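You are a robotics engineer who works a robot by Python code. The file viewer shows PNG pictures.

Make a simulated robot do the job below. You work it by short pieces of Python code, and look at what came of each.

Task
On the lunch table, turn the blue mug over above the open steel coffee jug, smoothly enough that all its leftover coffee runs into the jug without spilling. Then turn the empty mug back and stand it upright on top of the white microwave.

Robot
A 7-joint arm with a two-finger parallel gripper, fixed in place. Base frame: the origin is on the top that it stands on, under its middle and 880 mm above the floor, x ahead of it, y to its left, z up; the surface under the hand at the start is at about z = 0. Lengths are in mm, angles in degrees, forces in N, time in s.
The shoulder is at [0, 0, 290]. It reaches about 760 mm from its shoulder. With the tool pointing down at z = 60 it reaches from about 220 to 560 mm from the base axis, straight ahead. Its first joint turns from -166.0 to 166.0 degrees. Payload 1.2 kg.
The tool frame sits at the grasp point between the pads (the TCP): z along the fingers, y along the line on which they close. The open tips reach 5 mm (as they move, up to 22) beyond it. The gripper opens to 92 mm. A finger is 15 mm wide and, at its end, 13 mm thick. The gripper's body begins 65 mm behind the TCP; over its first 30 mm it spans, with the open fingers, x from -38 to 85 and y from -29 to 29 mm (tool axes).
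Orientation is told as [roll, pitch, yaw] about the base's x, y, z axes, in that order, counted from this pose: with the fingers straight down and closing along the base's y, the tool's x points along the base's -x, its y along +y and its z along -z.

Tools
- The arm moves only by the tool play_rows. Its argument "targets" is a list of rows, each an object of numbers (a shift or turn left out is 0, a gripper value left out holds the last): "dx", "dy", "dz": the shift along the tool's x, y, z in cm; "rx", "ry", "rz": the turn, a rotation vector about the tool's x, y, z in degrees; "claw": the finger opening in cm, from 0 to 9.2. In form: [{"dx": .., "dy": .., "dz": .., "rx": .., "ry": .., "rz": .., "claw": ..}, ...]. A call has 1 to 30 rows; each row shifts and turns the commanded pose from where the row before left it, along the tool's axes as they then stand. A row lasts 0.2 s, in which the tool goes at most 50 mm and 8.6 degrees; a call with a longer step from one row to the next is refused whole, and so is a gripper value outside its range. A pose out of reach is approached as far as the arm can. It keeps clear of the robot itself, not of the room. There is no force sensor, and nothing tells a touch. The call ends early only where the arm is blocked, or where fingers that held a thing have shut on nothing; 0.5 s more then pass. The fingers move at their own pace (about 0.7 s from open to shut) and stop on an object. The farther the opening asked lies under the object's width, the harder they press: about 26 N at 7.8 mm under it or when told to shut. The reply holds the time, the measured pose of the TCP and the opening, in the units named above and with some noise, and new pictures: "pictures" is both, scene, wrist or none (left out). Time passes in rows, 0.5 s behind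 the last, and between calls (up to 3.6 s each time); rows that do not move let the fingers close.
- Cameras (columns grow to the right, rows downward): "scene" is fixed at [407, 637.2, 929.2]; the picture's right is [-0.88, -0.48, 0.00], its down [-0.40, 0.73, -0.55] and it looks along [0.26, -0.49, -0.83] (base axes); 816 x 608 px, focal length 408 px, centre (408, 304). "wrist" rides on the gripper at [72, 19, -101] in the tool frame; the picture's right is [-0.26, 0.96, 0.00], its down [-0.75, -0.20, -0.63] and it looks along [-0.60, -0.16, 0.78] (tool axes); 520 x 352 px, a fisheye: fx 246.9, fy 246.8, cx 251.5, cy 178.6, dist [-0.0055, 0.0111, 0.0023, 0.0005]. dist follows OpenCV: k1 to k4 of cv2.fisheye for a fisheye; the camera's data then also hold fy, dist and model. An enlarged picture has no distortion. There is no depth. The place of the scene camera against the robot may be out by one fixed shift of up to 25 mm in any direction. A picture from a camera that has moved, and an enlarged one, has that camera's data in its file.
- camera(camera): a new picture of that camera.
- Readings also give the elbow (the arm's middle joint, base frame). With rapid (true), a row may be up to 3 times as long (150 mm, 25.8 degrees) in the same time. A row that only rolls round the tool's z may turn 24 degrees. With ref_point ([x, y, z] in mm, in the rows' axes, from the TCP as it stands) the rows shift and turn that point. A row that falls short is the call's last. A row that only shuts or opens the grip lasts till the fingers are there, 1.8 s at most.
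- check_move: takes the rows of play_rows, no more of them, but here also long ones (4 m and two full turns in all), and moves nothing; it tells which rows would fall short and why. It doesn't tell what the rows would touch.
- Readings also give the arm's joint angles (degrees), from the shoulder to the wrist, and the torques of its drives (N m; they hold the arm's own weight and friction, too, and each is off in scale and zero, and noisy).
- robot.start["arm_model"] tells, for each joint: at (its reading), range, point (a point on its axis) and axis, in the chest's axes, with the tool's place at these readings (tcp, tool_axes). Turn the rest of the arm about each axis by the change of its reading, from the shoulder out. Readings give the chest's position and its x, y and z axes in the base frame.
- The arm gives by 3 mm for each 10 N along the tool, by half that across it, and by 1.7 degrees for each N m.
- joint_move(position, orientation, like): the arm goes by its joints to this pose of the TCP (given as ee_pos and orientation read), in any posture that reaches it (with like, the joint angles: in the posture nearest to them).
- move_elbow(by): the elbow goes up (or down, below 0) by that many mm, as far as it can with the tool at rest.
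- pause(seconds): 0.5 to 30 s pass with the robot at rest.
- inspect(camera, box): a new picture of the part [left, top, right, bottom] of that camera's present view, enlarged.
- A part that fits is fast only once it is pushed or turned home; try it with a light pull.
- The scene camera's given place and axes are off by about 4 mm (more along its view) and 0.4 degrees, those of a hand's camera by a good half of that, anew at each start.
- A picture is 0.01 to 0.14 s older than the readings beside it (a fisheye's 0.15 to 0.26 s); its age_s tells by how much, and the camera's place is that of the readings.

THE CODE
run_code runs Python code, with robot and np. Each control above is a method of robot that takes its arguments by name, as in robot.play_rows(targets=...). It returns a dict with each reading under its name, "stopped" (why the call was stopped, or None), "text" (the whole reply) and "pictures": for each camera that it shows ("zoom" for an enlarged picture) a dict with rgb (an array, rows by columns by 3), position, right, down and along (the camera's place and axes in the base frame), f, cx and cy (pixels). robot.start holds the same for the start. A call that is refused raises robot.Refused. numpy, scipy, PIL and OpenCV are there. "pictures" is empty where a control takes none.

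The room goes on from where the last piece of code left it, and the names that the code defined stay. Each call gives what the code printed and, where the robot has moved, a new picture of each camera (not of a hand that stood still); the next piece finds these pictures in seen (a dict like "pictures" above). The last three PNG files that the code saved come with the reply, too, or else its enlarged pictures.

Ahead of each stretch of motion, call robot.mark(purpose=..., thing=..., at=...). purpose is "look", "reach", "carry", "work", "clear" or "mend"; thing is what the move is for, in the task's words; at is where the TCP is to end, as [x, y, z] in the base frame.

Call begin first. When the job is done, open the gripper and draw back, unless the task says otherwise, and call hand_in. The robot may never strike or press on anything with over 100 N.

Request:
begin()

```text
The code runs in /workdir/runs/start0.
time: 0.0
ee_pos: [188.8, 196.2, 449.7]
orientation: [0.1, 0.0, -0.1]
grip_width: 91.8
joint angles: [-46.7, -4.2, -0.7, 86.8, -0.4, 97.4, 46.5]
joint torques: [0.0, -4.8, 0.04, -3.46, -0.01, 0.03, 0.02]
elbow: [5.6, 6.0, 581.2]
chest position: [0.7, -0.2, 290.5]
chest axes: [[1.0, -0.0002, 0.0], [0.0002, 1.0, 0.0], [0.0, 0.0, 1.0]]
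at 0 s; pictures: scene, wrist
```

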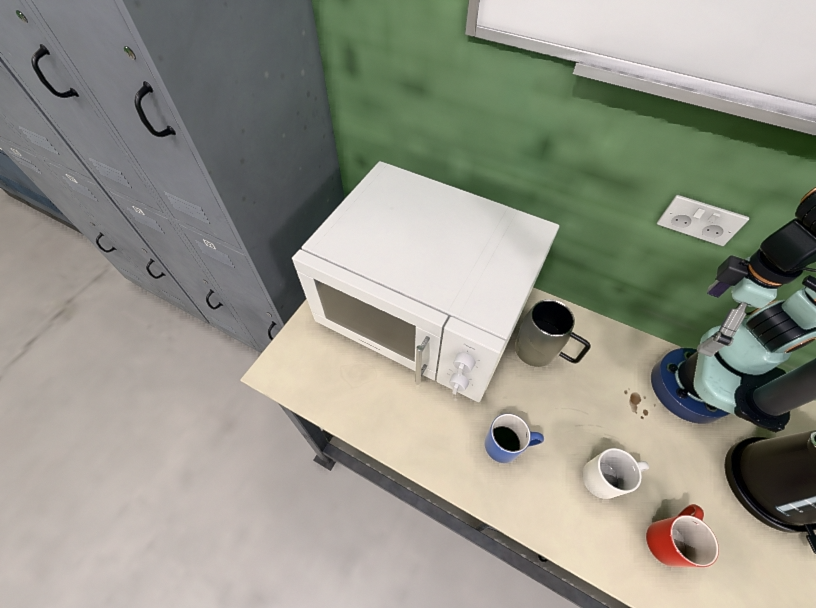

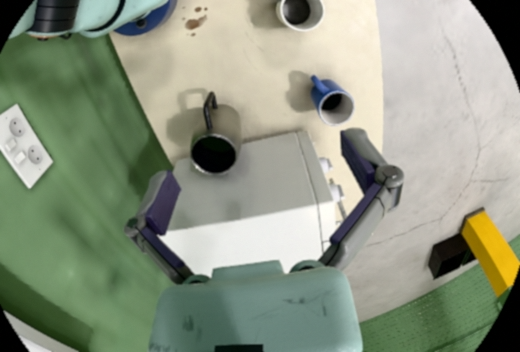

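```python
import json
s=robot.start
for k,v in s.items():
    if k!='pictures': print(k,':',v)
for k,p in s['pictures'].items():
    print(k,{a:b for a,b in p.items() if a!='rgb'})
from PIL import Image
z1=robot.inspect(camera='scene',box=[460,390,570,480])
z2=robot.inspect(camera='scene',box=[490,280,610,380])
z3=robot.inspect(camera='scene',box=[440,250,816,608])
for i,z in enumerate([z1,z2,z3]):
    p=z['pictures']['zoom']; print({a:b for a,b in p.items() if a!='rgb'},p['rgb'].shape)
    Image.fromarray(p['rgb']).save(f'z{i}.png')
```

```text
stopped : None
text : time: 0.0
ee_pos: [188.8, 196.2, 449.7]
orientation: [0.1, 0.0, -0.1]
grip_width: 91.8
joint angles: [-46.7, -4.2, -0.7, 86.8, -0.4, 97.4, 46.5]
joint torques: [0.0, -4.8, 0.04, -3.46, -0.01, 0.03, 0.02]
elbow: [5.6, 6.0, 581.2]
chest position: [0.7, -0.2, 290.5]
chest axes: [[1.0, -0.0002, 0.0], [0.0002, 1.0, 0.0], [0.0, 0.0, 1.0]]
time : 0.0
ee_pos : [188.8, 196.2, 449.7]
orientation : [0.1, 0.0, -0.1]
grip_width : 91.8
joint angles : [-46.7, -4.2, -0.7, 86.8, -0.4, 97.4, 46.5]
joint torques : [0.0, -4.8, 0.04, -3.46, -0.01, 0.03, 0.02]
elbow : [5.6, 6.0, 581.2]
chest position : [0.7, -0.2, 290.5]
chest axes : [[1.0, -0.0002, 0.0], [0.0002, 1.0, 0.0], [0.0, 0.0, 1.0]]
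arm_model : {'at': [-46.74, -4.21, -0.71, 86.79, -0.42, 97.41, 46.46], 'range': [[-164.0, 164.0], [-84.0, 118.0], [-147.0, 147.0], [2.0, 147.0], [-84.0, 84.0], [-115.0, 115.0], [-172.0, 172.0]], 'point': [[0.0, 0.0, -100.0], [0.0, 0.0, 0.0], [-4.4, -4.6, 86.8], [6.2, 6.0, 291.5], [152.2, 157.4, 349.1], [189.1, 196.2, 356.0], [189.1, 196.2, 286.0]], 'axis': [[0.0, 0.0, -1.0], [-0.7283, 0.6852, 0.0], [-0.0503, -0.0534, 0.9973], [-0.7197, 0.6942, 0.0009], [0.0889, 0.0935, -0.9916], [-0.7248, 0.689, 0.0], [0.0001, 0.0, -1.0]], 'slides': [False, False, False, False, False, False, False], 'tcp': [189.2, 196.2, 160.0], 'tool_axes': [[-1.0, 0.0002, -0.0001], [0.0002, 1.0, 0.0], [0.0001, 0.0, -1.0]]}
scene {'position': array([407. , 637.2, 929.2]), 'right': array([-0.8792, -0.4765,  0.    ]), 'down': array([-0.3966,  0.7318, -0.5543]), 'along': array([ 0.2641, -0.4873, -0.8323]), 'f': 407.8, 'cx': 408.0, 'cy': 304.0, 'age_s': 0.037}
wrist {'position': array([118.5, 216.1, 549.4]), 'right': array([2.620e-01, 9.651e-01, 9.000e-04]), 'down': array([ 0.7527, -0.2049,  0.6257]), 'along': array([ 0.604 , -0.1633, -0.7801]), 'f': 246.9, 'cx': 251.5, 'cy': 178.6, 'fy': 246.8, 'dist': array([-0.0055,  0.0111,  0.0023,  0.0005]), 'model': 'fisheye', 'age_s': 0.242}
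{'position': array([407. , 637.2, 929.2]), 'right': array([-0.8792, -0.4765,  0.    ]), 'down': array([-0.3966,  0.7318, -0.5543]), 'along': array([ 0.2641, -0.4873, -0.8323]), 'f': 2755.1, 'cx': -314.8, 'cy': -581.0, 'age_s': 0.037} (608, 816, 3)
{'position': array([407. , 637.2, 929.2]), 'right': array([-0.8792, -0.4765,  0.    ]), 'down': array([-0.3966,  0.7318, -0.5543]), 'along': array([ 0.2641, -0.4873, -0.8323]), 'f': 2479.6, 'cx': -455.4, 'cy': 145.9, 'age_s': 0.037} (608, 816, 3)
{'position': array([407. , 637.2, 929.2]), 'right': array([-0.8792, -0.4765,  0.    ]), 'down': array([-0.3966,  0.7318, -0.5543]), 'along': array([ 0.2641, -0.4873, -0.8323]), 'f': 692.6, 'cx': 123.1, 'cy': 91.7, 'age_s': 0.037} (608, 816, 3)
at 0 s; pictures: z0.png, z1.png, z2.png
```

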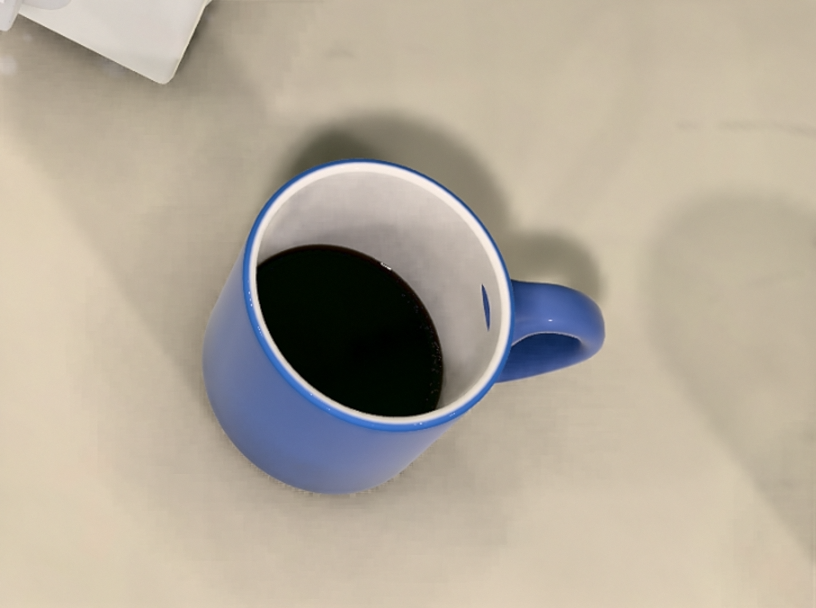

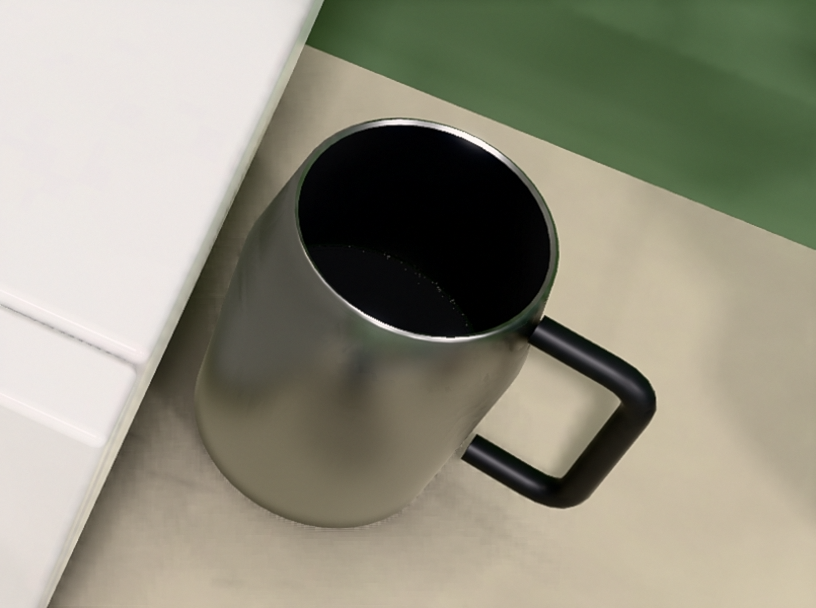

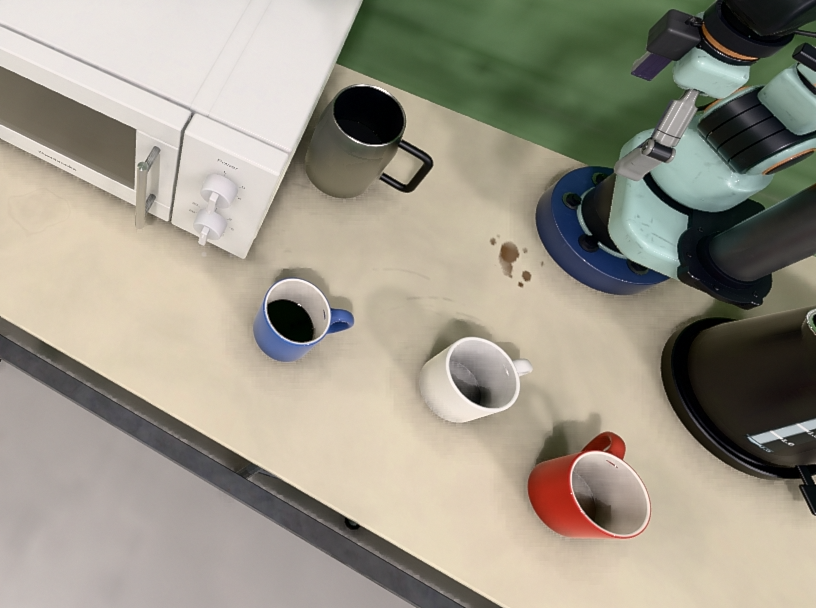

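```python
Z={'s_mug':z1['pictures']['zoom'],'s_jug':z2['pictures']['zoom'],'s_all':z3['pictures']['zoom']}
for n,b in [('w_mug',[290,62,380,132]),('w_jug',[160,80,280,185]),('w_all',[100,0,400,270])]:
    p=robot.inspect(camera='wrist',box=b)['pictures']['zoom']; Z[n]=p
    print({a:b for a,b in p.items() if a!='rgb'},p['rgb'].shape)
    Image.fromarray(p['rgb']).save(n+'.png')
```

```text
{'position': array([118.5, 216.1, 549.4]), 'right': array([2.620e-01, 9.651e-01, 9.000e-04]), 'down': array([ 0.7527, -0.2049,  0.6257]), 'along': array([ 0.604 , -0.1633, -0.7801]), 'f': 1111.2, 'cx': -177.2, 'cy': 683.2, 'age_s': 0.242} (520, 520, 3)
{'position': array([118.5, 216.1, 549.4]), 'right': array([2.620e-01, 9.651e-01, 9.000e-04]), 'down': array([ 0.7527, -0.2049,  0.6257]), 'along': array([ 0.604 , -0.1633, -0.7801]), 'f': 971.8, 'cx': 400.4, 'cy': 462.6, 'age_s': 0.242} (520, 520, 3)
{'position': array([118.5, 216.1, 549.4]), 'right': array([2.620e-01, 9.651e-01, 9.000e-04]), 'down': array([ 0.7527, -0.2049,  0.6257]), 'along': array([ 0.604 , -0.1633, -0.7801]), 'f': 295.6, 'cx': 263.3, 'cy': 348.7, 'age_s': 0.242} (520, 520, 3)
at 0 s; pictures: w_mug.png, w_jug.png, w_all.png
```

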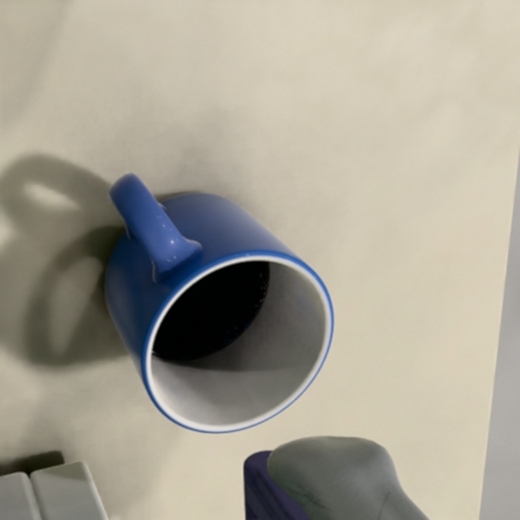

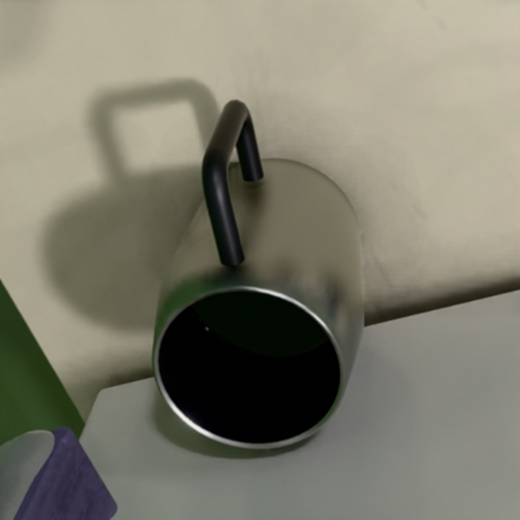

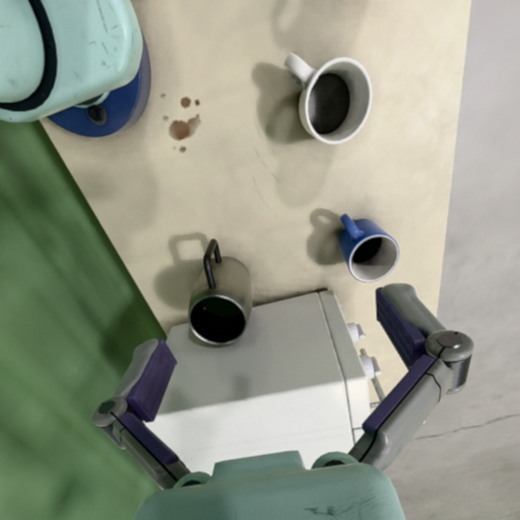

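```python
import cv2
from scipy.optimize import least_squares
from scipy.spatial.transform import Rotation as Rot
from scipy import ndimage as ndi
def ray(p,u,v):
    x=(u-p['cx'])/p['f']; y=(v-p['cy'])/p.get('fy',p['f'])
    if p.get('model')=='fisheye':
        q=cv2.fisheye.undistortPoints(np.array([[[x,y]]],float),np.eye(3),np.array(p['dist']))[0,0]; x,y=q
    d=p['along']+x*p['right']+y*p['down']; return d/np.linalg.norm(d)
def hit(p,u,v,z,sh=np.zeros(3)):
    d=ray(p,u,v); o=p['position']+sh; return o+d*(z-o[2])/d[2]
def proj(p,X,sh=np.zeros(3)):
    X=np.atleast_2d(X)-p['position']-sh
    c=np.stack([X@p['right'],X@p['down'],X@p['along']],1)
    if p.get('model')=='fisheye':
        r=np.hypot(c[:,0],c[:,1]); th=np.arctan2(r,c[:,2]); k=p['dist']
        td=th*(1+k[0]*th**2+k[1]*th**4+k[2]*th**6+k[3]*th**8)
        return np.stack([p['cx']+p['f']*td*c[:,0]/r,p['cy']+p['fy']*td*c[:,1]/r],1)
    return np.stack([p['cx']+p['f']*c[:,0]/c[:,2],p['cy']+p['f']*c[:,1]/c[:,2]],1)
def tri(obs):
    A=np.zeros((3,3));b=np.zeros(3)
    for p,u,v,sh in obs:
        d=ray(p,u,v);M=np.eye(3)-np.outer(d,d);A+=M;b+=M@(p['position']+sh)
    X=np.linalg.solve(A,b)
    return X,[np.linalg.norm(np.cross(X-p['position']-sh,ray(p,u,v))) for p,u,v,sh in obs]
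def circfit(P):
    A=np.c_[2*P[:,:2],np.ones(len(P))];s=np.linalg.lstsq(A,(P[:,:2]**2).sum(1),rcond=None)[0]
    r=np.sqrt(s[2]+s[0]**2+s[1]**2);return s[:2].round(1),round(r,1),np.std(np.linalg.norm(P[:,:2]-s[:2],axis=1)).round(2)
pts={'s_mug':[(357,158),(300,173),(262,208),(243,265),(252,322),(290,384),(345,420),(405,431),(460,416),(498,377),(514,310),(500,250),(465,202),(415,168)],
'w_mug':[(262,251),(210,265),(170,296),(147,335),(141,370),(155,409),(185,428),(220,433),(270,420),(310,385),(334,325),(326,285),(300,260)],
's_jug':[(400,118),(345,129),(308,160),(294,205),(304,255),(345,308),(400,336),(450,343),(510,329),(547,296),(559,245),(545,192),(505,149),(455,125)],
'w_jug':[(240,286),(195,296),(165,322),(153,362),(167,405),(205,436),(258,449),(310,434),(338,404),(345,370),(330,328),(290,295)]}
for n in pts:
    for z in ([70,80,90,100] if 'mug' in n else [120,140,160,180]):
        print(n,z,circfit(np.array([hit(Z[n],u,v,z) for u,v in pts[n]])))
bot={'s_mug':[(203,360),(208,395),(228,440),(265,474),(300,489),(335,493),(375,485)],'s_jug':[(195,405),(203,445),(235,490),(280,517),(335,527),(390,518),(430,497)],'w_mug':[(106,295),(107,262),(120,235),(165,199),(200,192)],'w_jug':[(275,158),(310,167),(340,190),(358,225)]}
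for n in bot:
    for z in [0,4]:
        print('bot',n,z,circfit(np.array([hit(Z[n],u,v,z) for u,v in bot[n]])))
S0=robot.start['pictures']['scene'];W0=robot.start['pictures']['wrist']
O=np.zeros(3)
print('stain',hit(Z['s_all'],509,252,0),hit(Z['w_all'],179,130,0))
print('stain',hit(Z['s_all'],526.5,276,0),hit(Z['w_all'],186,102,0))
```

```text
s_mug 70 (array([336.6, 316.9]), np.float64(41.8), np.float64(0.25))
s_mug 80 (array([337.4, 320.6]), np.float64(41.3), np.float64(0.24))
s_mug 90 (array([338.2, 324.3]), np.float64(40.8), np.float64(0.24))
s_mug 100 (array([339., 328.]), np.float64(40.3), np.float64(0.24))
w_mug 70 (array([353.2, 343.9]), np.float64(41.8), np.float64(0.42))
w_mug 80 (array([348.3, 341.2]), np.float64(40.9), np.float64(0.41))
w_mug 90 (array([343.4, 338.6]), np.float64(40.0), np.float64(0.41))
w_mug 100 (array([338.5, 335.9]), np.float64(39.2), np.float64(0.4))
s_jug 120 (array([348.6,  34.9]), np.float64(50.9), np.float64(0.74))
s_jug 140 (array([350. ,  49.8]), np.float64(49.6), np.float64(0.72))
s_jug 160 (array([351.5,  64.7]), np.float64(48.4), np.float64(0.7))
s_jug 180 (array([352.9,  79.6]), np.float64(47.1), np.float64(0.69))
w_jug 120 (array([371.1,  65.6]), np.float64(50.8), np.float64(0.54))
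w_jug 140 (array([359.3,  72.6]), np.float64(48.4), np.float64(0.51))
w_jug 160 (array([347.5,  79.6]), np.float64(46.1), np.float64(0.49))
w_jug 180 (array([335.8,  86.6]), np.float64(43.7), np.float64(0.46))
bot s_mug 0 (array([338.9, 326.7]), np.float64(37.1), np.float64(0.2))
bot s_mug 4 (array([339.2, 328. ]), np.float64(37.0), np.float64(0.2))
bot s_jug 0 (array([351. ,  56.9]), np.float64(53.0), np.float64(0.98))
bot s_jug 4 (array([351.2,  59.4]), np.float64(52.8), np.float64(0.97))
bot w_mug 0 (array([340.6, 337.2]), np.float64(36.4), np.float64(0.19))
bot w_mug 4 (array([338.9, 336.3]), np.float64(36.1), np.float64(0.18))
bot w_jug 0 (array([354.8,  74. ]), np.float64(50.9), np.float64(0.03))
bot w_jug 4 (array([353.,  75.]), np.float64(50.5), np.float64(0.03))
stain [99.81670665 72.84390754  0.        ] [106.30200634  89.30514104   0.        ]
stain [71.73770597 96.53813127  0.        ] [ 79.40077783 112.89878022   0.        ]
at 0 s; pictures: none, as the robot has not moved
```

```python
for n,b in [('s_base',[610,320,760,440]),('s_hand',[680,230,816,370]),('s_mw',[280,150,600,420])]:
    p=robot.inspect(camera='scene',box=b)['pictures']['zoom']; Z[n]=p
    Image.fromarray(p['rgb']).save(n+'.png')
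```

```text
at 0 s; pictures: s_base.png, s_hand.png, s_mw.png
```

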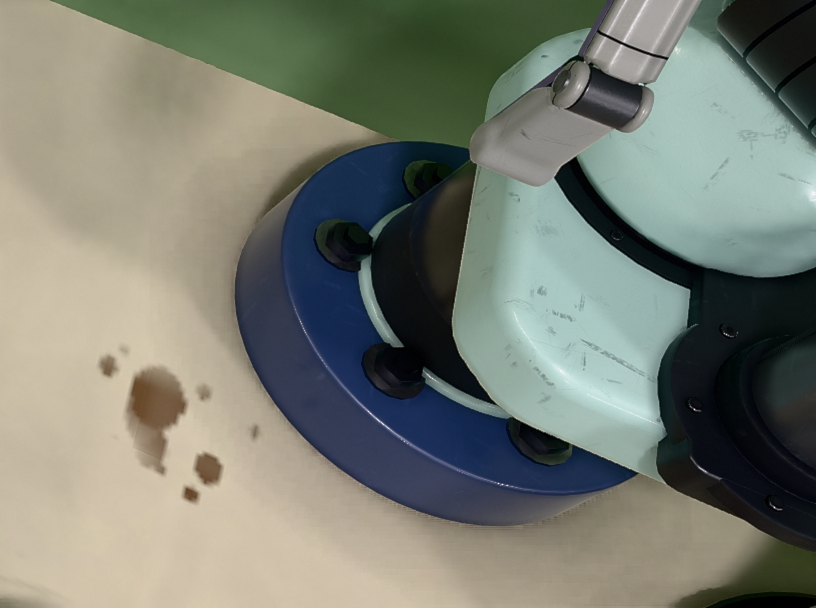

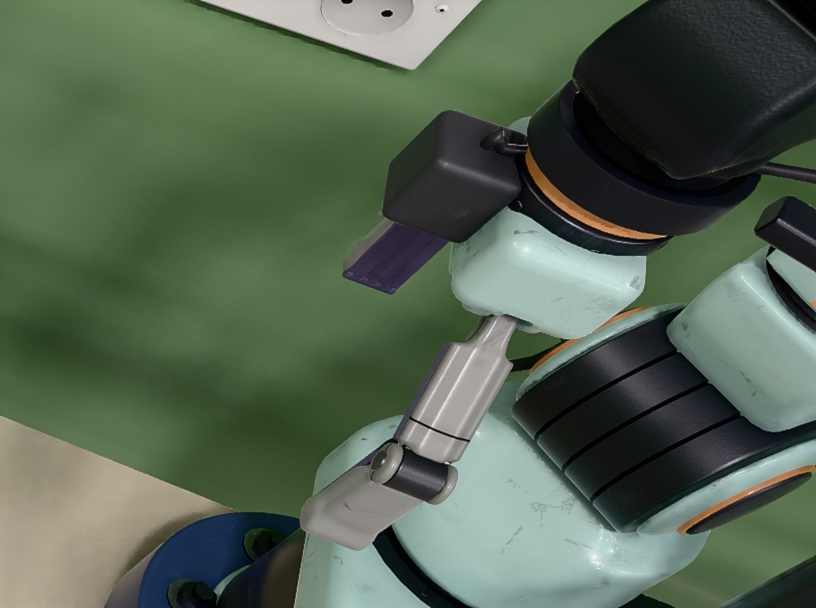

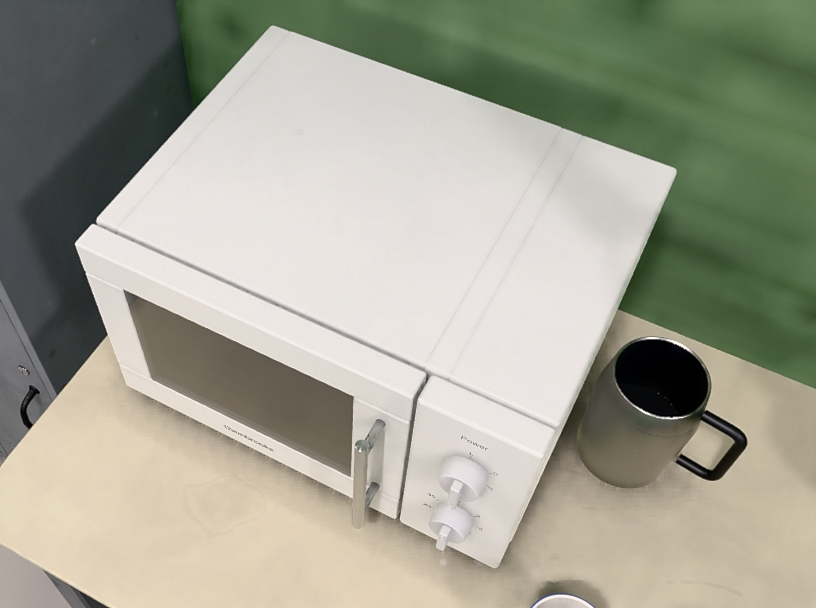

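```python
for n,b in [('w_base',[105,0,225,60]),('w_mw1',[270,120,370,270]),('w_mw2',[140,150,340,270])]:
    p=robot.inspect(camera='wrist',box=b)['pictures']['zoom']; Z[n]=p
    Image.fromarray(p['rgb']).resize((1040,1040),Image.BICUBIC).save(n+'.png')
bb=[(235,295),(243,345),(270,398),(320,453),(390,500),(450,520),(500,526)]
print(circfit(np.array([hit(Z['s_base'],u,v,0) for u,v in bb])))
bt=[(415,141),(360,150),(310,180),(283,235),(290,300),(320,360),(370,415),(440,463),(510,487),(570,493),(620,482)]
for z in [30,40,50,60]:print(z,circfit(np.array([hit(Z['s_base'],u,v,z) for u,v in bt])))
```

```text
(array([ -7. , -13.4]), np.float64(85.4), np.float64(0.21))
30 (array([-14. , -24.7]), np.float64(86.9), np.float64(0.28))
40 (array([ -9.3, -17.3]), np.float64(85.9), np.float64(0.28))
50 (array([ -4.7, -10. ]), np.float64(85.0), np.float64(0.28))
60 (array([ 0. , -2.6]), np.float64(84.0), np.float64(0.27))
at 0 s; pictures: w_base.png, w_mw1.png, w_mw2.png
```

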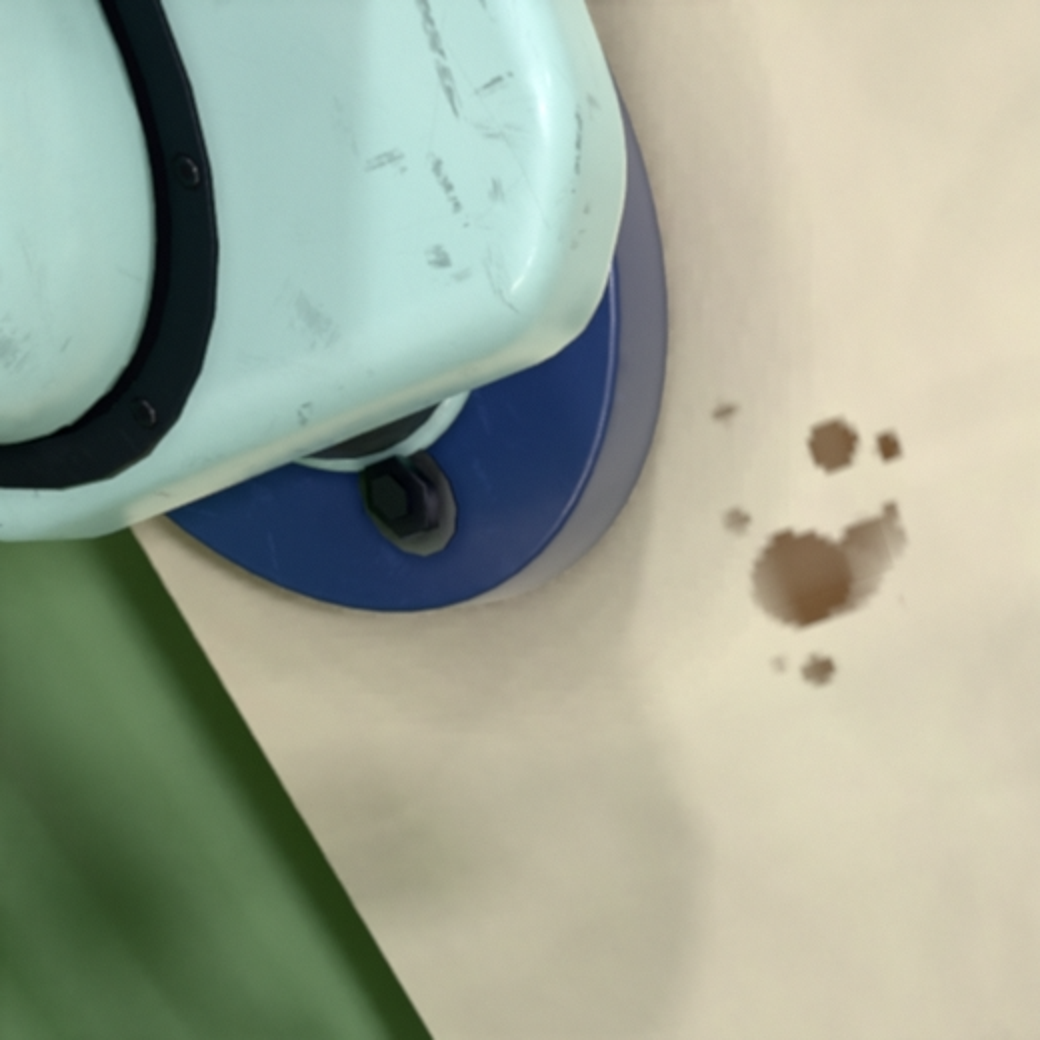

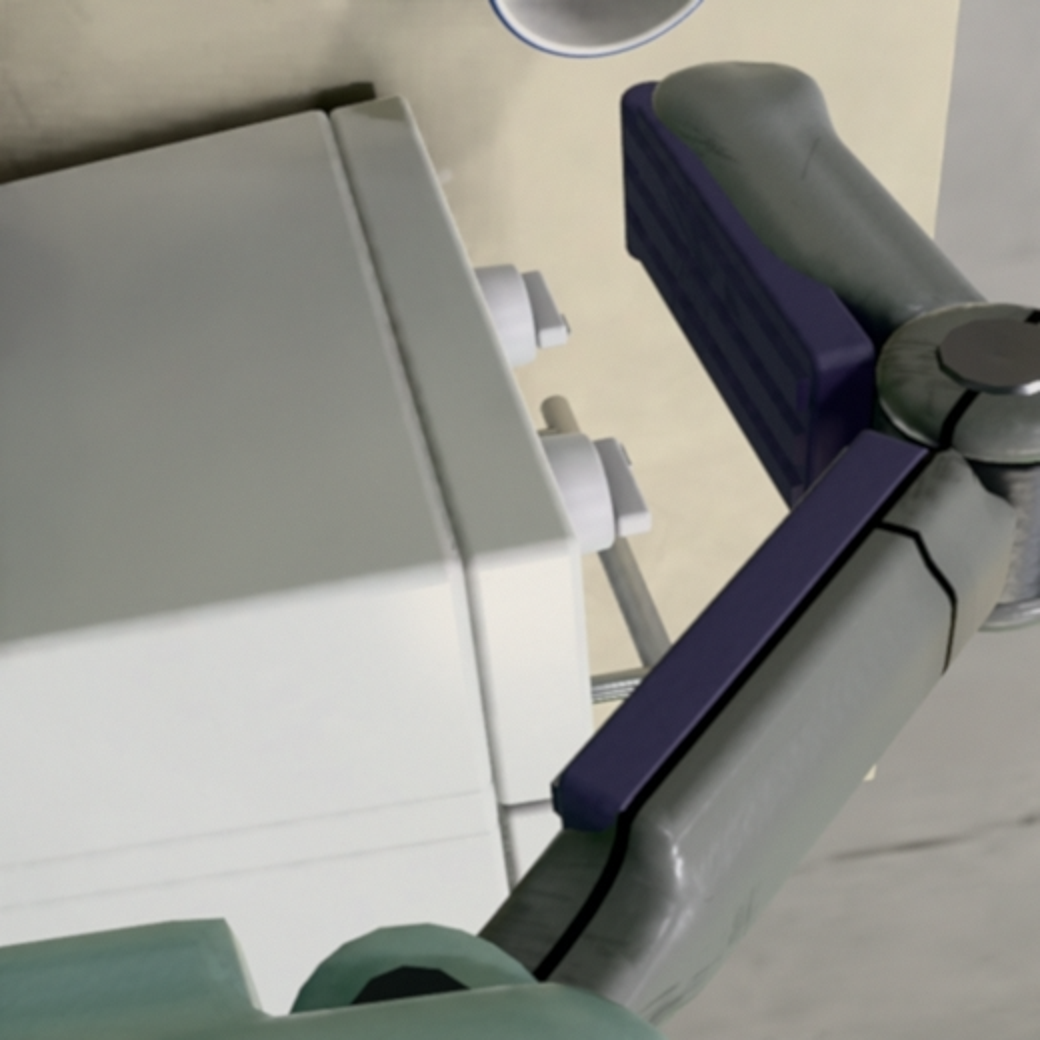

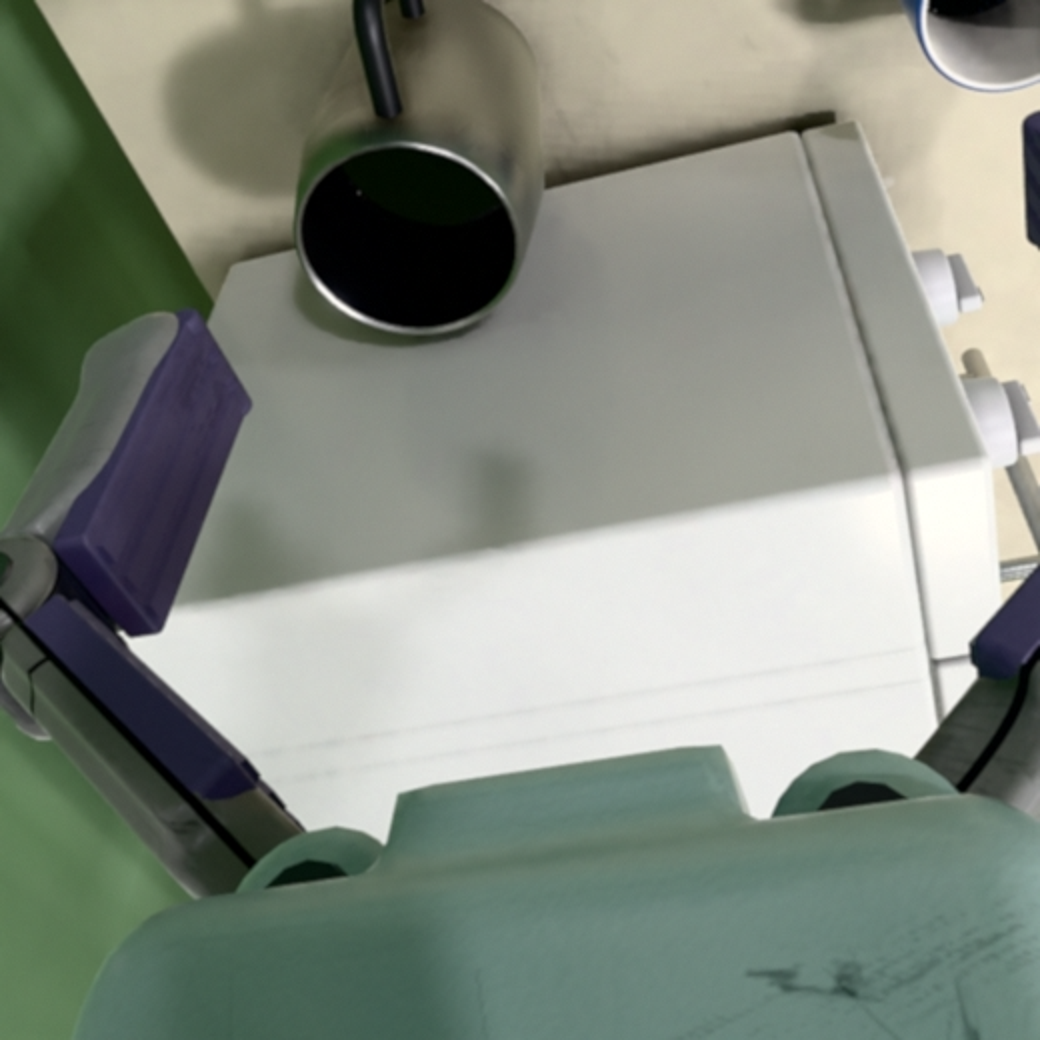

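```python
def adj(p,dp,dr):
    q=dict(p);R=Rot.from_rotvec(np.radians(dr)).as_matrix()
    q['position']=p['position']+dp
    for k in('right','down','along'):q[k]=R@p[k]
    return q
pairs=[('s_base',(208,467),'w_base',(416.5,222.5),0),('s_base',(191,494),'w_base',(444,222.5),0),('s_base',(108,365),'w_base',(409,334.5),0),('s_base',(204,392),'w_base',(368.5,260),0),('s_base',(255,432),'w_base',(362,205.5),0),
('s_base',(541,291),'w_base',(218.5,128.5),None),
('s_mw',(543,456),'w_mw1',(287.5,271.5),None),('s_mw',(556,427),'w_mw1',(231.5,280),None),('s_mw',(497,568),'w_mw1',(201.5,48.5),None),('s_mw',(428,376),'w_mw1',(251.5,403),None)]
wb=[(620/2,95/2),(655/2,205/2),(668/2,320/2),(655/2,440/2),(615/2,525/2)]
circs=[('mug',[('s_mug',pts['s_mug']),('w_mug',pts['w_mug'])]),('jug',[('s_jug',pts['s_jug']),('w_jug',pts['w_jug'])])]
def res(x,show=False):
    C={n:adj(p,*( (x[0:3],x[3:6]) if n[0]=='s' else (x[6:9],x[9:12]))) for n,p in Z.items()}
    r=list(x[0:3]/15)+list(x[3:6]/0.3)+list(x[6:9]/2)+list(x[9:12]/0.2)
    zt=x[22]; r.append(zt/1)
    for a,ua,b,ub,z in pairs:
        X,e=tri([(C[a],*ua,O),(C[b],*ub,O)])
        da=ray(C[a],*ua);db=ray(C[b],*ub);n=np.cross(da,db);n/=np.linalg.norm(n)
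        r.append(n@(C[a]['position']-C[b]['position'])/(0.7 if z is not None else 1.5))
        if z is not None:r.append((X[2]-zt)/1)
        if show:print(a,X.round(1),np.round(e,1))
    def cr(n,P,c,z,R,w):
        e=[(np.linalg.norm(hit(C[n],u,v,z)[:2]-c)-R) for u,v in P]
        r.extend(np.array(e)/w)
        if show:print(n,np.round(e,1))
    for n in('s_mug','w_mug'):
        cr(n,pts[n],x[12:14],x[14],x[15],.5); cr(n,bot[n],x[12:14],zt+3,x[20],1)
    for n in('s_jug','w_jug'):
        cr(n,pts[n],x[16:18],x[18],x[19],.7); cr(n,bot[n],x[16:18],zt+3,x[23],2)
    cr('s_base',bb,np.zeros(2),zt,x[21],.7);cr('w_base',wb,np.zeros(2),zt,x[21],.7);cr('s_base',bt,np.zeros(2),x[24],x[21]-.5,.7)
    return np.array(r)
x0=np.r_[5,12,0,np.zeros(9),340,335,96,40,353,75,150,47,37,85,0,52,45]
sol=least_squares(res,x0);X=sol.x;print(X.round(2));res(X,True)
print(np.sqrt(np.diag(np.linalg.inv(sol.jac.T@sol.jac))).round(2))
cs=lambda p:adj(p,X[0:3],X[3:6])
```

```text
[-3.1000e-01 -3.1200e+00 -1.4760e+01  3.3000e-01  4.0000e-02  2.0000e-02
 -1.7900e+00 -2.6500e+00  1.5700e+00 -8.0000e-02  3.0000e-02 -2.0000e-02
  3.3925e+02  3.3405e+02  9.5640e+01  3.9690e+01  3.5159e+02  7.2650e+01
  1.5121e+02  4.7510e+01  3.7290e+01  8.4310e+01 -3.3000e-01  5.0400e+01
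  4.3300e+01]
s_base [ 77.4 108.4   0.5] [0.3 0.3]
s_base [ 8.160e+01  1.242e+02 -1.000e-01] [0.1 0.1]
s_base [127.3  80.1  -0.4] [0.2 0.2]
s_base [85.8 72.5 -0.2] [0.1 0.1]
s_base [61.5 80.4 -1. ] [0. 0.]
s_base [ 45.7  82.8 182.3] [0. 0.]
s_mw [419.6 273.2 266.8] [0.4 0.4]
s_mw [419.7 244.2 265.9] [0.9 0.9]
s_mw [419.6 274.   18.9] [0.1 0.1]
s_mw [531.2 247.  264.1] [0.5 0.5]
s_mug [ 0.   0.1  0.2  0.1 -0.4 -0.  -0.1  0.2  0.5  0.1 -0.4 -0.2 -0.2  0.3]
s_mug [-0.2 -0.3  0.4  0.2 -0.1 -0.4 -0.3]
w_mug [ 0.2 -0.5 -0.5 -0.3  0.3  0.8 -0.1 -0.4  0.1 -0.5 -0.2  0.4  0.4]
w_mug [-0.5  0.4  0.4  0.1  0.2]
s_jug [-0.4 -0.  -0.2 -0.6 -0.   1.2  0.9  0.3 -0.2 -0.4 -0.7  0.9  1.2  0.5]
s_jug [ 0.1  1.   1.6  0.7 -0.6 -0.2  2.6]
w_jug [-0.3 -0.5 -0.8 -0.7  0.3  0.2  0.4 -0.6 -0.8 -0.6  0.1  0.8]
w_jug [-0.8 -1.3 -1.7 -1.5]
s_base [-0.4  0.2  0.2 -0.1  0.3 -0.1  0.3]
w_base [-0.5 -0.2 -0.2  0.4  0.6]
s_base [ 0.1 -0.7 -0.2  0.4  0.1  0.  -0.3  0.  -0.4  0.1  0.2]
[3.62 3.84 3.73 0.15 0.16 0.16 1.29 1.37 1.84 0.13 0.13 0.16 1.76 1.61
 1.6  0.22 1.56 1.23 1.64 0.29 0.55 0.45 0.98 1.03 1.08]
at 0 s; pictures: none, as the robot has not moved
```

```python
C={n:adj(p,*( (X[0:3],X[3:6]) if n[0]=='s' else (X[6:9],X[9:12]))) for n,p in Z.items()}
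for uv in [(273,26),(677,170),(543,456),(75,243)]:print('mw',hit(C['s_mw'],*uv,265).round(1))
for uv in [(340,65),(580,163)]:print('table back',hit(C['s_all'],*uv,0).round(1))
for uv in [(0,317),(500,606)]:print('table front',hit(C['s_all'],*uv,0).round(1))
wm_s=[(472,337),(447,360),(458,392),(490,409),(519,388),(505,352)]
wm_w=[(340,57),(303,85),(305,125),(335,144),(368,115),(368,78)]
for z in (80,90,100,110):print('white',z,circfit(np.array([hit(C['s_all'],*u,z) for u in wm_s])),circfit(np.array([hit(C['w_all'],*u,z) for u in wm_w])))
print('white handle',tri([(C['s_all'],531,366,O),(C['w_all'],290,56,O)]))
print('red',hit(C['s_all'],610,494,95))
print('kettle',circfit(np.array([hit(C['s_all'],*u,0) for u in [(661,365),(675,410),(720,458),(770,480)]])))
print('jug handle',tri([(C['s_jug'],642,398,O),(C['w_jug'],215,165,O)]),tri([(C['s_jug'],563,494,O),(C['w_jug'],236,110,O)]),tri([(C['s_jug'],537,331,O),(C['w_jug'],232,260,O)]))
print('mug handle',tri([(C['s_mug'],603,325,O),(C['w_mug'],122,185,O)]),tri([(C['s_mug'],515,305,O),(C['w_mug'],178,262,O)]),tri([(C['s_mug'],560,305,O),(C['w_mug'],152,226,O)]))
cof_s=[(258,266),(285,250),(320,244),(360,252),(400,277),(428,315),(443,365),(438,405)]
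cof_w=[(270,265),(266,300),(245,332),(210,355),(180,361),(155,355)]
for z in (20,30,40,50,60):print('coffee',z,circfit(np.array([hit(C['s_mug'],*u,z) for u in cof_s])),circfit(np.array([hit(C['w_mug'],*u,z) for u in cof_w])))
Sc=cs(S0)
def hity(p,u,v,y):
    d=ray(p,u,v);return p['position']+d*(y-p['position'][1])/d[1]
for y in(-100,-130,-160):
  print(y,[hity(Sc,*uv,y).round() for uv in [(678,195),(749,217),(724,246),(657,222),(467,35),(574,72),(816,133)]])
for n,b in [('s_arm',[640,160,816,560]),('s_wall',[440,0,816,260])]:
    p=robot.inspect(camera='scene',box=b)['pictures']['zoom']
    Image.fromarray(p['rgb']).save(n+'.png')
```

```text
mw [874.  -79.5 265. ]
mw [418.9 -78.3 265. ]
mw [419.8 271.8 265. ]
mw [876.1 272.5 265. ]
table back [ 410.9 -106.8    0. ]
table back [  41.1 -104.4    0. ]
table front [668.9 490.9   0. ]
table front [ 32.3 489.9   0. ]
white 80 (array([128.2, 293.5]), np.float64(39.2), np.float64(0.41)) (array([132.1, 300.5]), np.float64(42.3), np.float64(1.4))
white 90 (array([131.5, 297.6]), np.float64(38.7), np.float64(0.4)) (array([131.8, 298.7]), np.float64(41.4), np.float64(1.37))
white 100 (array([134.8, 301.7]), np.float64(38.3), np.float64(0.4)) (array([131.5, 296.8]), np.float64(40.5), np.float64(1.34))
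white 110 (array([138.2, 305.8]), np.float64(37.8), np.float64(0.39)) (array([131.2, 295. ]), np.float64(39.6), np.float64(1.31))
white handle (array([ 76.59289322, 256.04003959,  69.8391666 ]), [np.float64(0.6402603058028628), np.float64(0.640260305802858)])
red [ -7.93823372 357.07786805  95.        ]
kettle (array([-185. ,  134.6]), np.float64(92.9), np.float64(0.19))
jug handle (array([259.34032288,  86.82870009, 123.95491105]), [np.float64(1.0343246843323814), np.float64(1.0343246843323748)]) (array([260.74528664,  85.66850391,  43.62249571]), [np.float64(0.04908206583087962), np.float64(0.049082065830898525)]) (array([301.67067334,  80.34024177, 130.05728694]), [np.float64(0.670923328655543), np.float64(0.6709233286556155)])
mug handle (array([272.33929306, 299.29054271,  61.78058723]), [np.float64(0.5180947172527262), np.float64(0.5180947172527959)]) (array([301.05994688, 314.80408008,  84.61211512]), [np.float64(0.1342610941484962), np.float64(0.13426109414870172)]) (array([287.36425918, 306.37461878,  77.22525793]), [np.float64(1.3441095644742391), np.float64(1.3441095644742767)])
coffee 20 (array([338.8, 332.1]), np.float64(34.7), np.float64(0.18)) (array([342.7, 336.3]), np.float64(34.5), np.float64(0.13))
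coffee 30 (array([339.6, 335.5]), np.float64(34.3), np.float64(0.18)) (array([338.4, 334. ]), np.float64(33.9), np.float64(0.12))
coffee 40 (array([340.3, 338.9]), np.float64(33.9), np.float64(0.18)) (array([334.1, 331.7]), np.float64(33.2), np.float64(0.12))
coffee 50 (array([341.1, 342.3]), np.float64(33.6), np.float64(0.17)) (array([329.9, 329.4]), np.float64(32.6), np.float64(0.12))
coffee 60 (array([341.8, 345.6]), np.float64(33.2), np.float64(0.17)) (array([325.6, 327.1]), np.float64(31.9), np.float64(0.12))
-100 [array([ 250., -100.,  405.]), array([ 133., -100.,  405.]), array([ 130., -100.,  332.]), array([ 253., -100.,  336.]), array([ 689., -100.,  579.]), array([ 495., -100.,  563.]), array([ 147., -100.,  563.])]
-130 [array([ 244., -130.,  385.]), array([ 122., -130.,  385.]), array([ 118., -130.,  308.]), array([ 246., -130.,  312.]), array([ 701., -130.,  566.]), array([ 499., -130.,  549.]), array([ 136., -130.,  549.])]
-160 [array([ 237., -160.,  364.]), array([ 111., -160.,  364.]), array([ 107., -160.,  285.]), array([ 240., -160.,  289.]), array([ 712., -160.,  552.]), array([ 502., -160.,  535.]), array([ 125., -160.,  534.])]
at 0 s; pictures: s_arm.png, s_wall.png
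```

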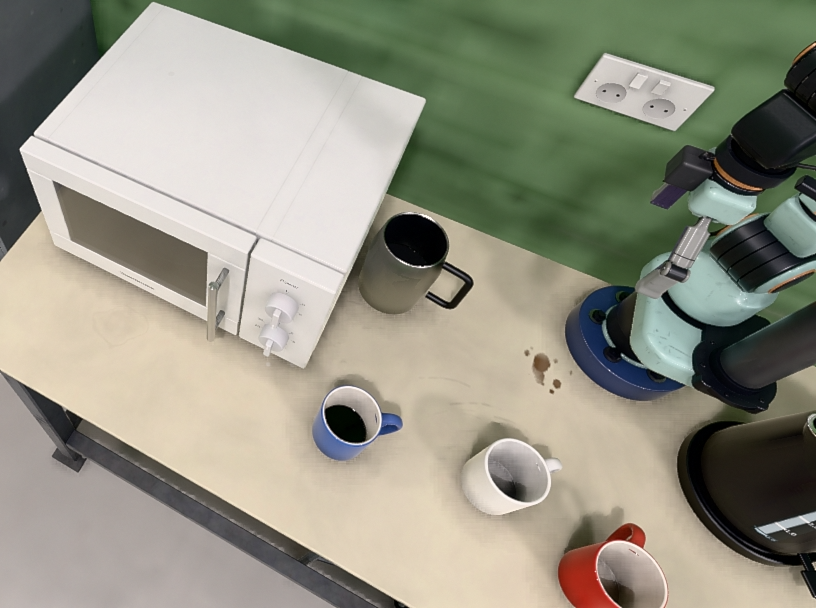

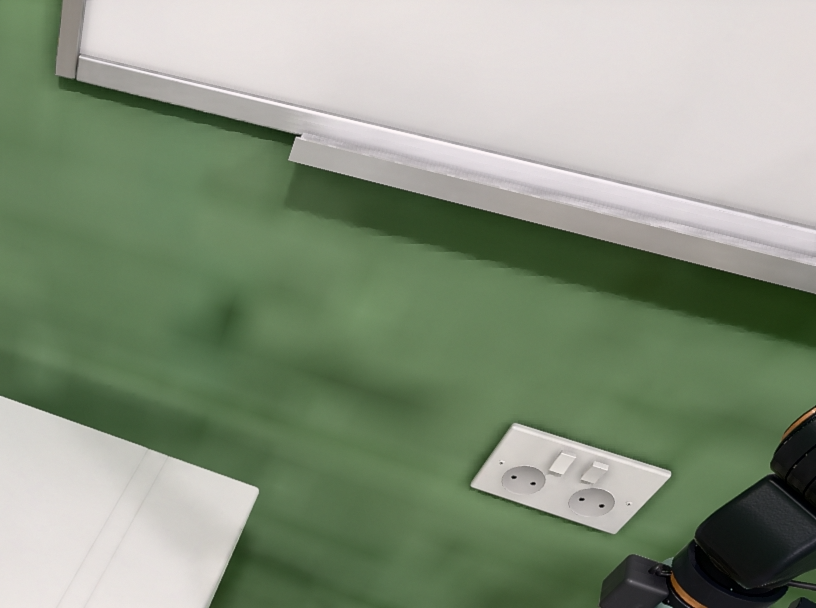

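```python
from PIL import ImageDraw
Wc=adj(W0,X[6:9],X[9:12])
for a,b in [((724,246),(17,103)),((657,222),(53,162)),((678,195),(29,189))]:
    print('socket',tri([(Sc,*a,O),(Wc,*b,O)]))
R0=np.diag([-1.,1,-1])
def R_of(o): return Rot.from_euler('xyz',o,degrees=True).as_matrix()@R0
def o_of(R): return Rot.from_matrix(R@R0.T).as_euler('xyz',degrees=True)
P0=np.array(s['ee_pos']);Rs=R_of(s['orientation'])
p=robot.inspect(camera='scene',box=[670,180,816,370])['pictures']['zoom'];pc=cs(p);Z['s_h2']=p
im=Image.fromarray(p['rgb']).resize((1632,1216),Image.BICUBIC);d=ImageDraw.Draw(im)
for n,t in dict(tcp=(0,0,0),cam=(72,19,-101),palm=(0,0,-65),f1=(0,46,5),f2=(0,-46,5),fl=(0,0,-126),wr=(0,0,-196),b1=(-38,29,-65),b2=(-38,-29,-65),b3=(85,29,-65),b4=(-38,29,-95),b5=(85,29,-95)).items():
    u=proj(pc,P0+Rs@np.array(t))[0]*2;d.ellipse([u[0]-4,u[1]-4,u[0]+4,u[1]+4],fill='red');d.text((u[0]+6,u[1]),n,fill='yellow');print(n,u.round())
im.save('h.png')
r=robot.check_move(targets=[{'dz':10}]);print(r)
```

```text
socket (array([  76.77636514, -240.01204196,  220.52710626]), [np.float64(0.4241560714369255), np.float64(0.42415607143692735)])
socket (array([ 222.50034687, -244.30569204,  220.30475704]), [np.float64(1.5806704671115477), np.float64(1.580670467111659)])
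socket (array([ 220.52896941, -238.78432676,  308.98261368]), [np.float64(0.13119202967513108), np.float64(0.1311920296751726)])
tcp [953. 891.]
cam [1788.  838.]
palm [1168.  711.]
f1 [ 910. 1077.]
f2 [965. 745.]
fl [1417.  500.]
wr [1787.  189.]
b1 [931. 743.]
b2 [967. 529.]
b3 [1693. 1023.]
b4 [1034.  646.]
b5 [1850.  935.]
{'stopped': None, 'text': 'every row is in reach', 'every row is in reach': '', 'pictures': {}}
at 0 s; pictures: scene, wrist, h.png
```

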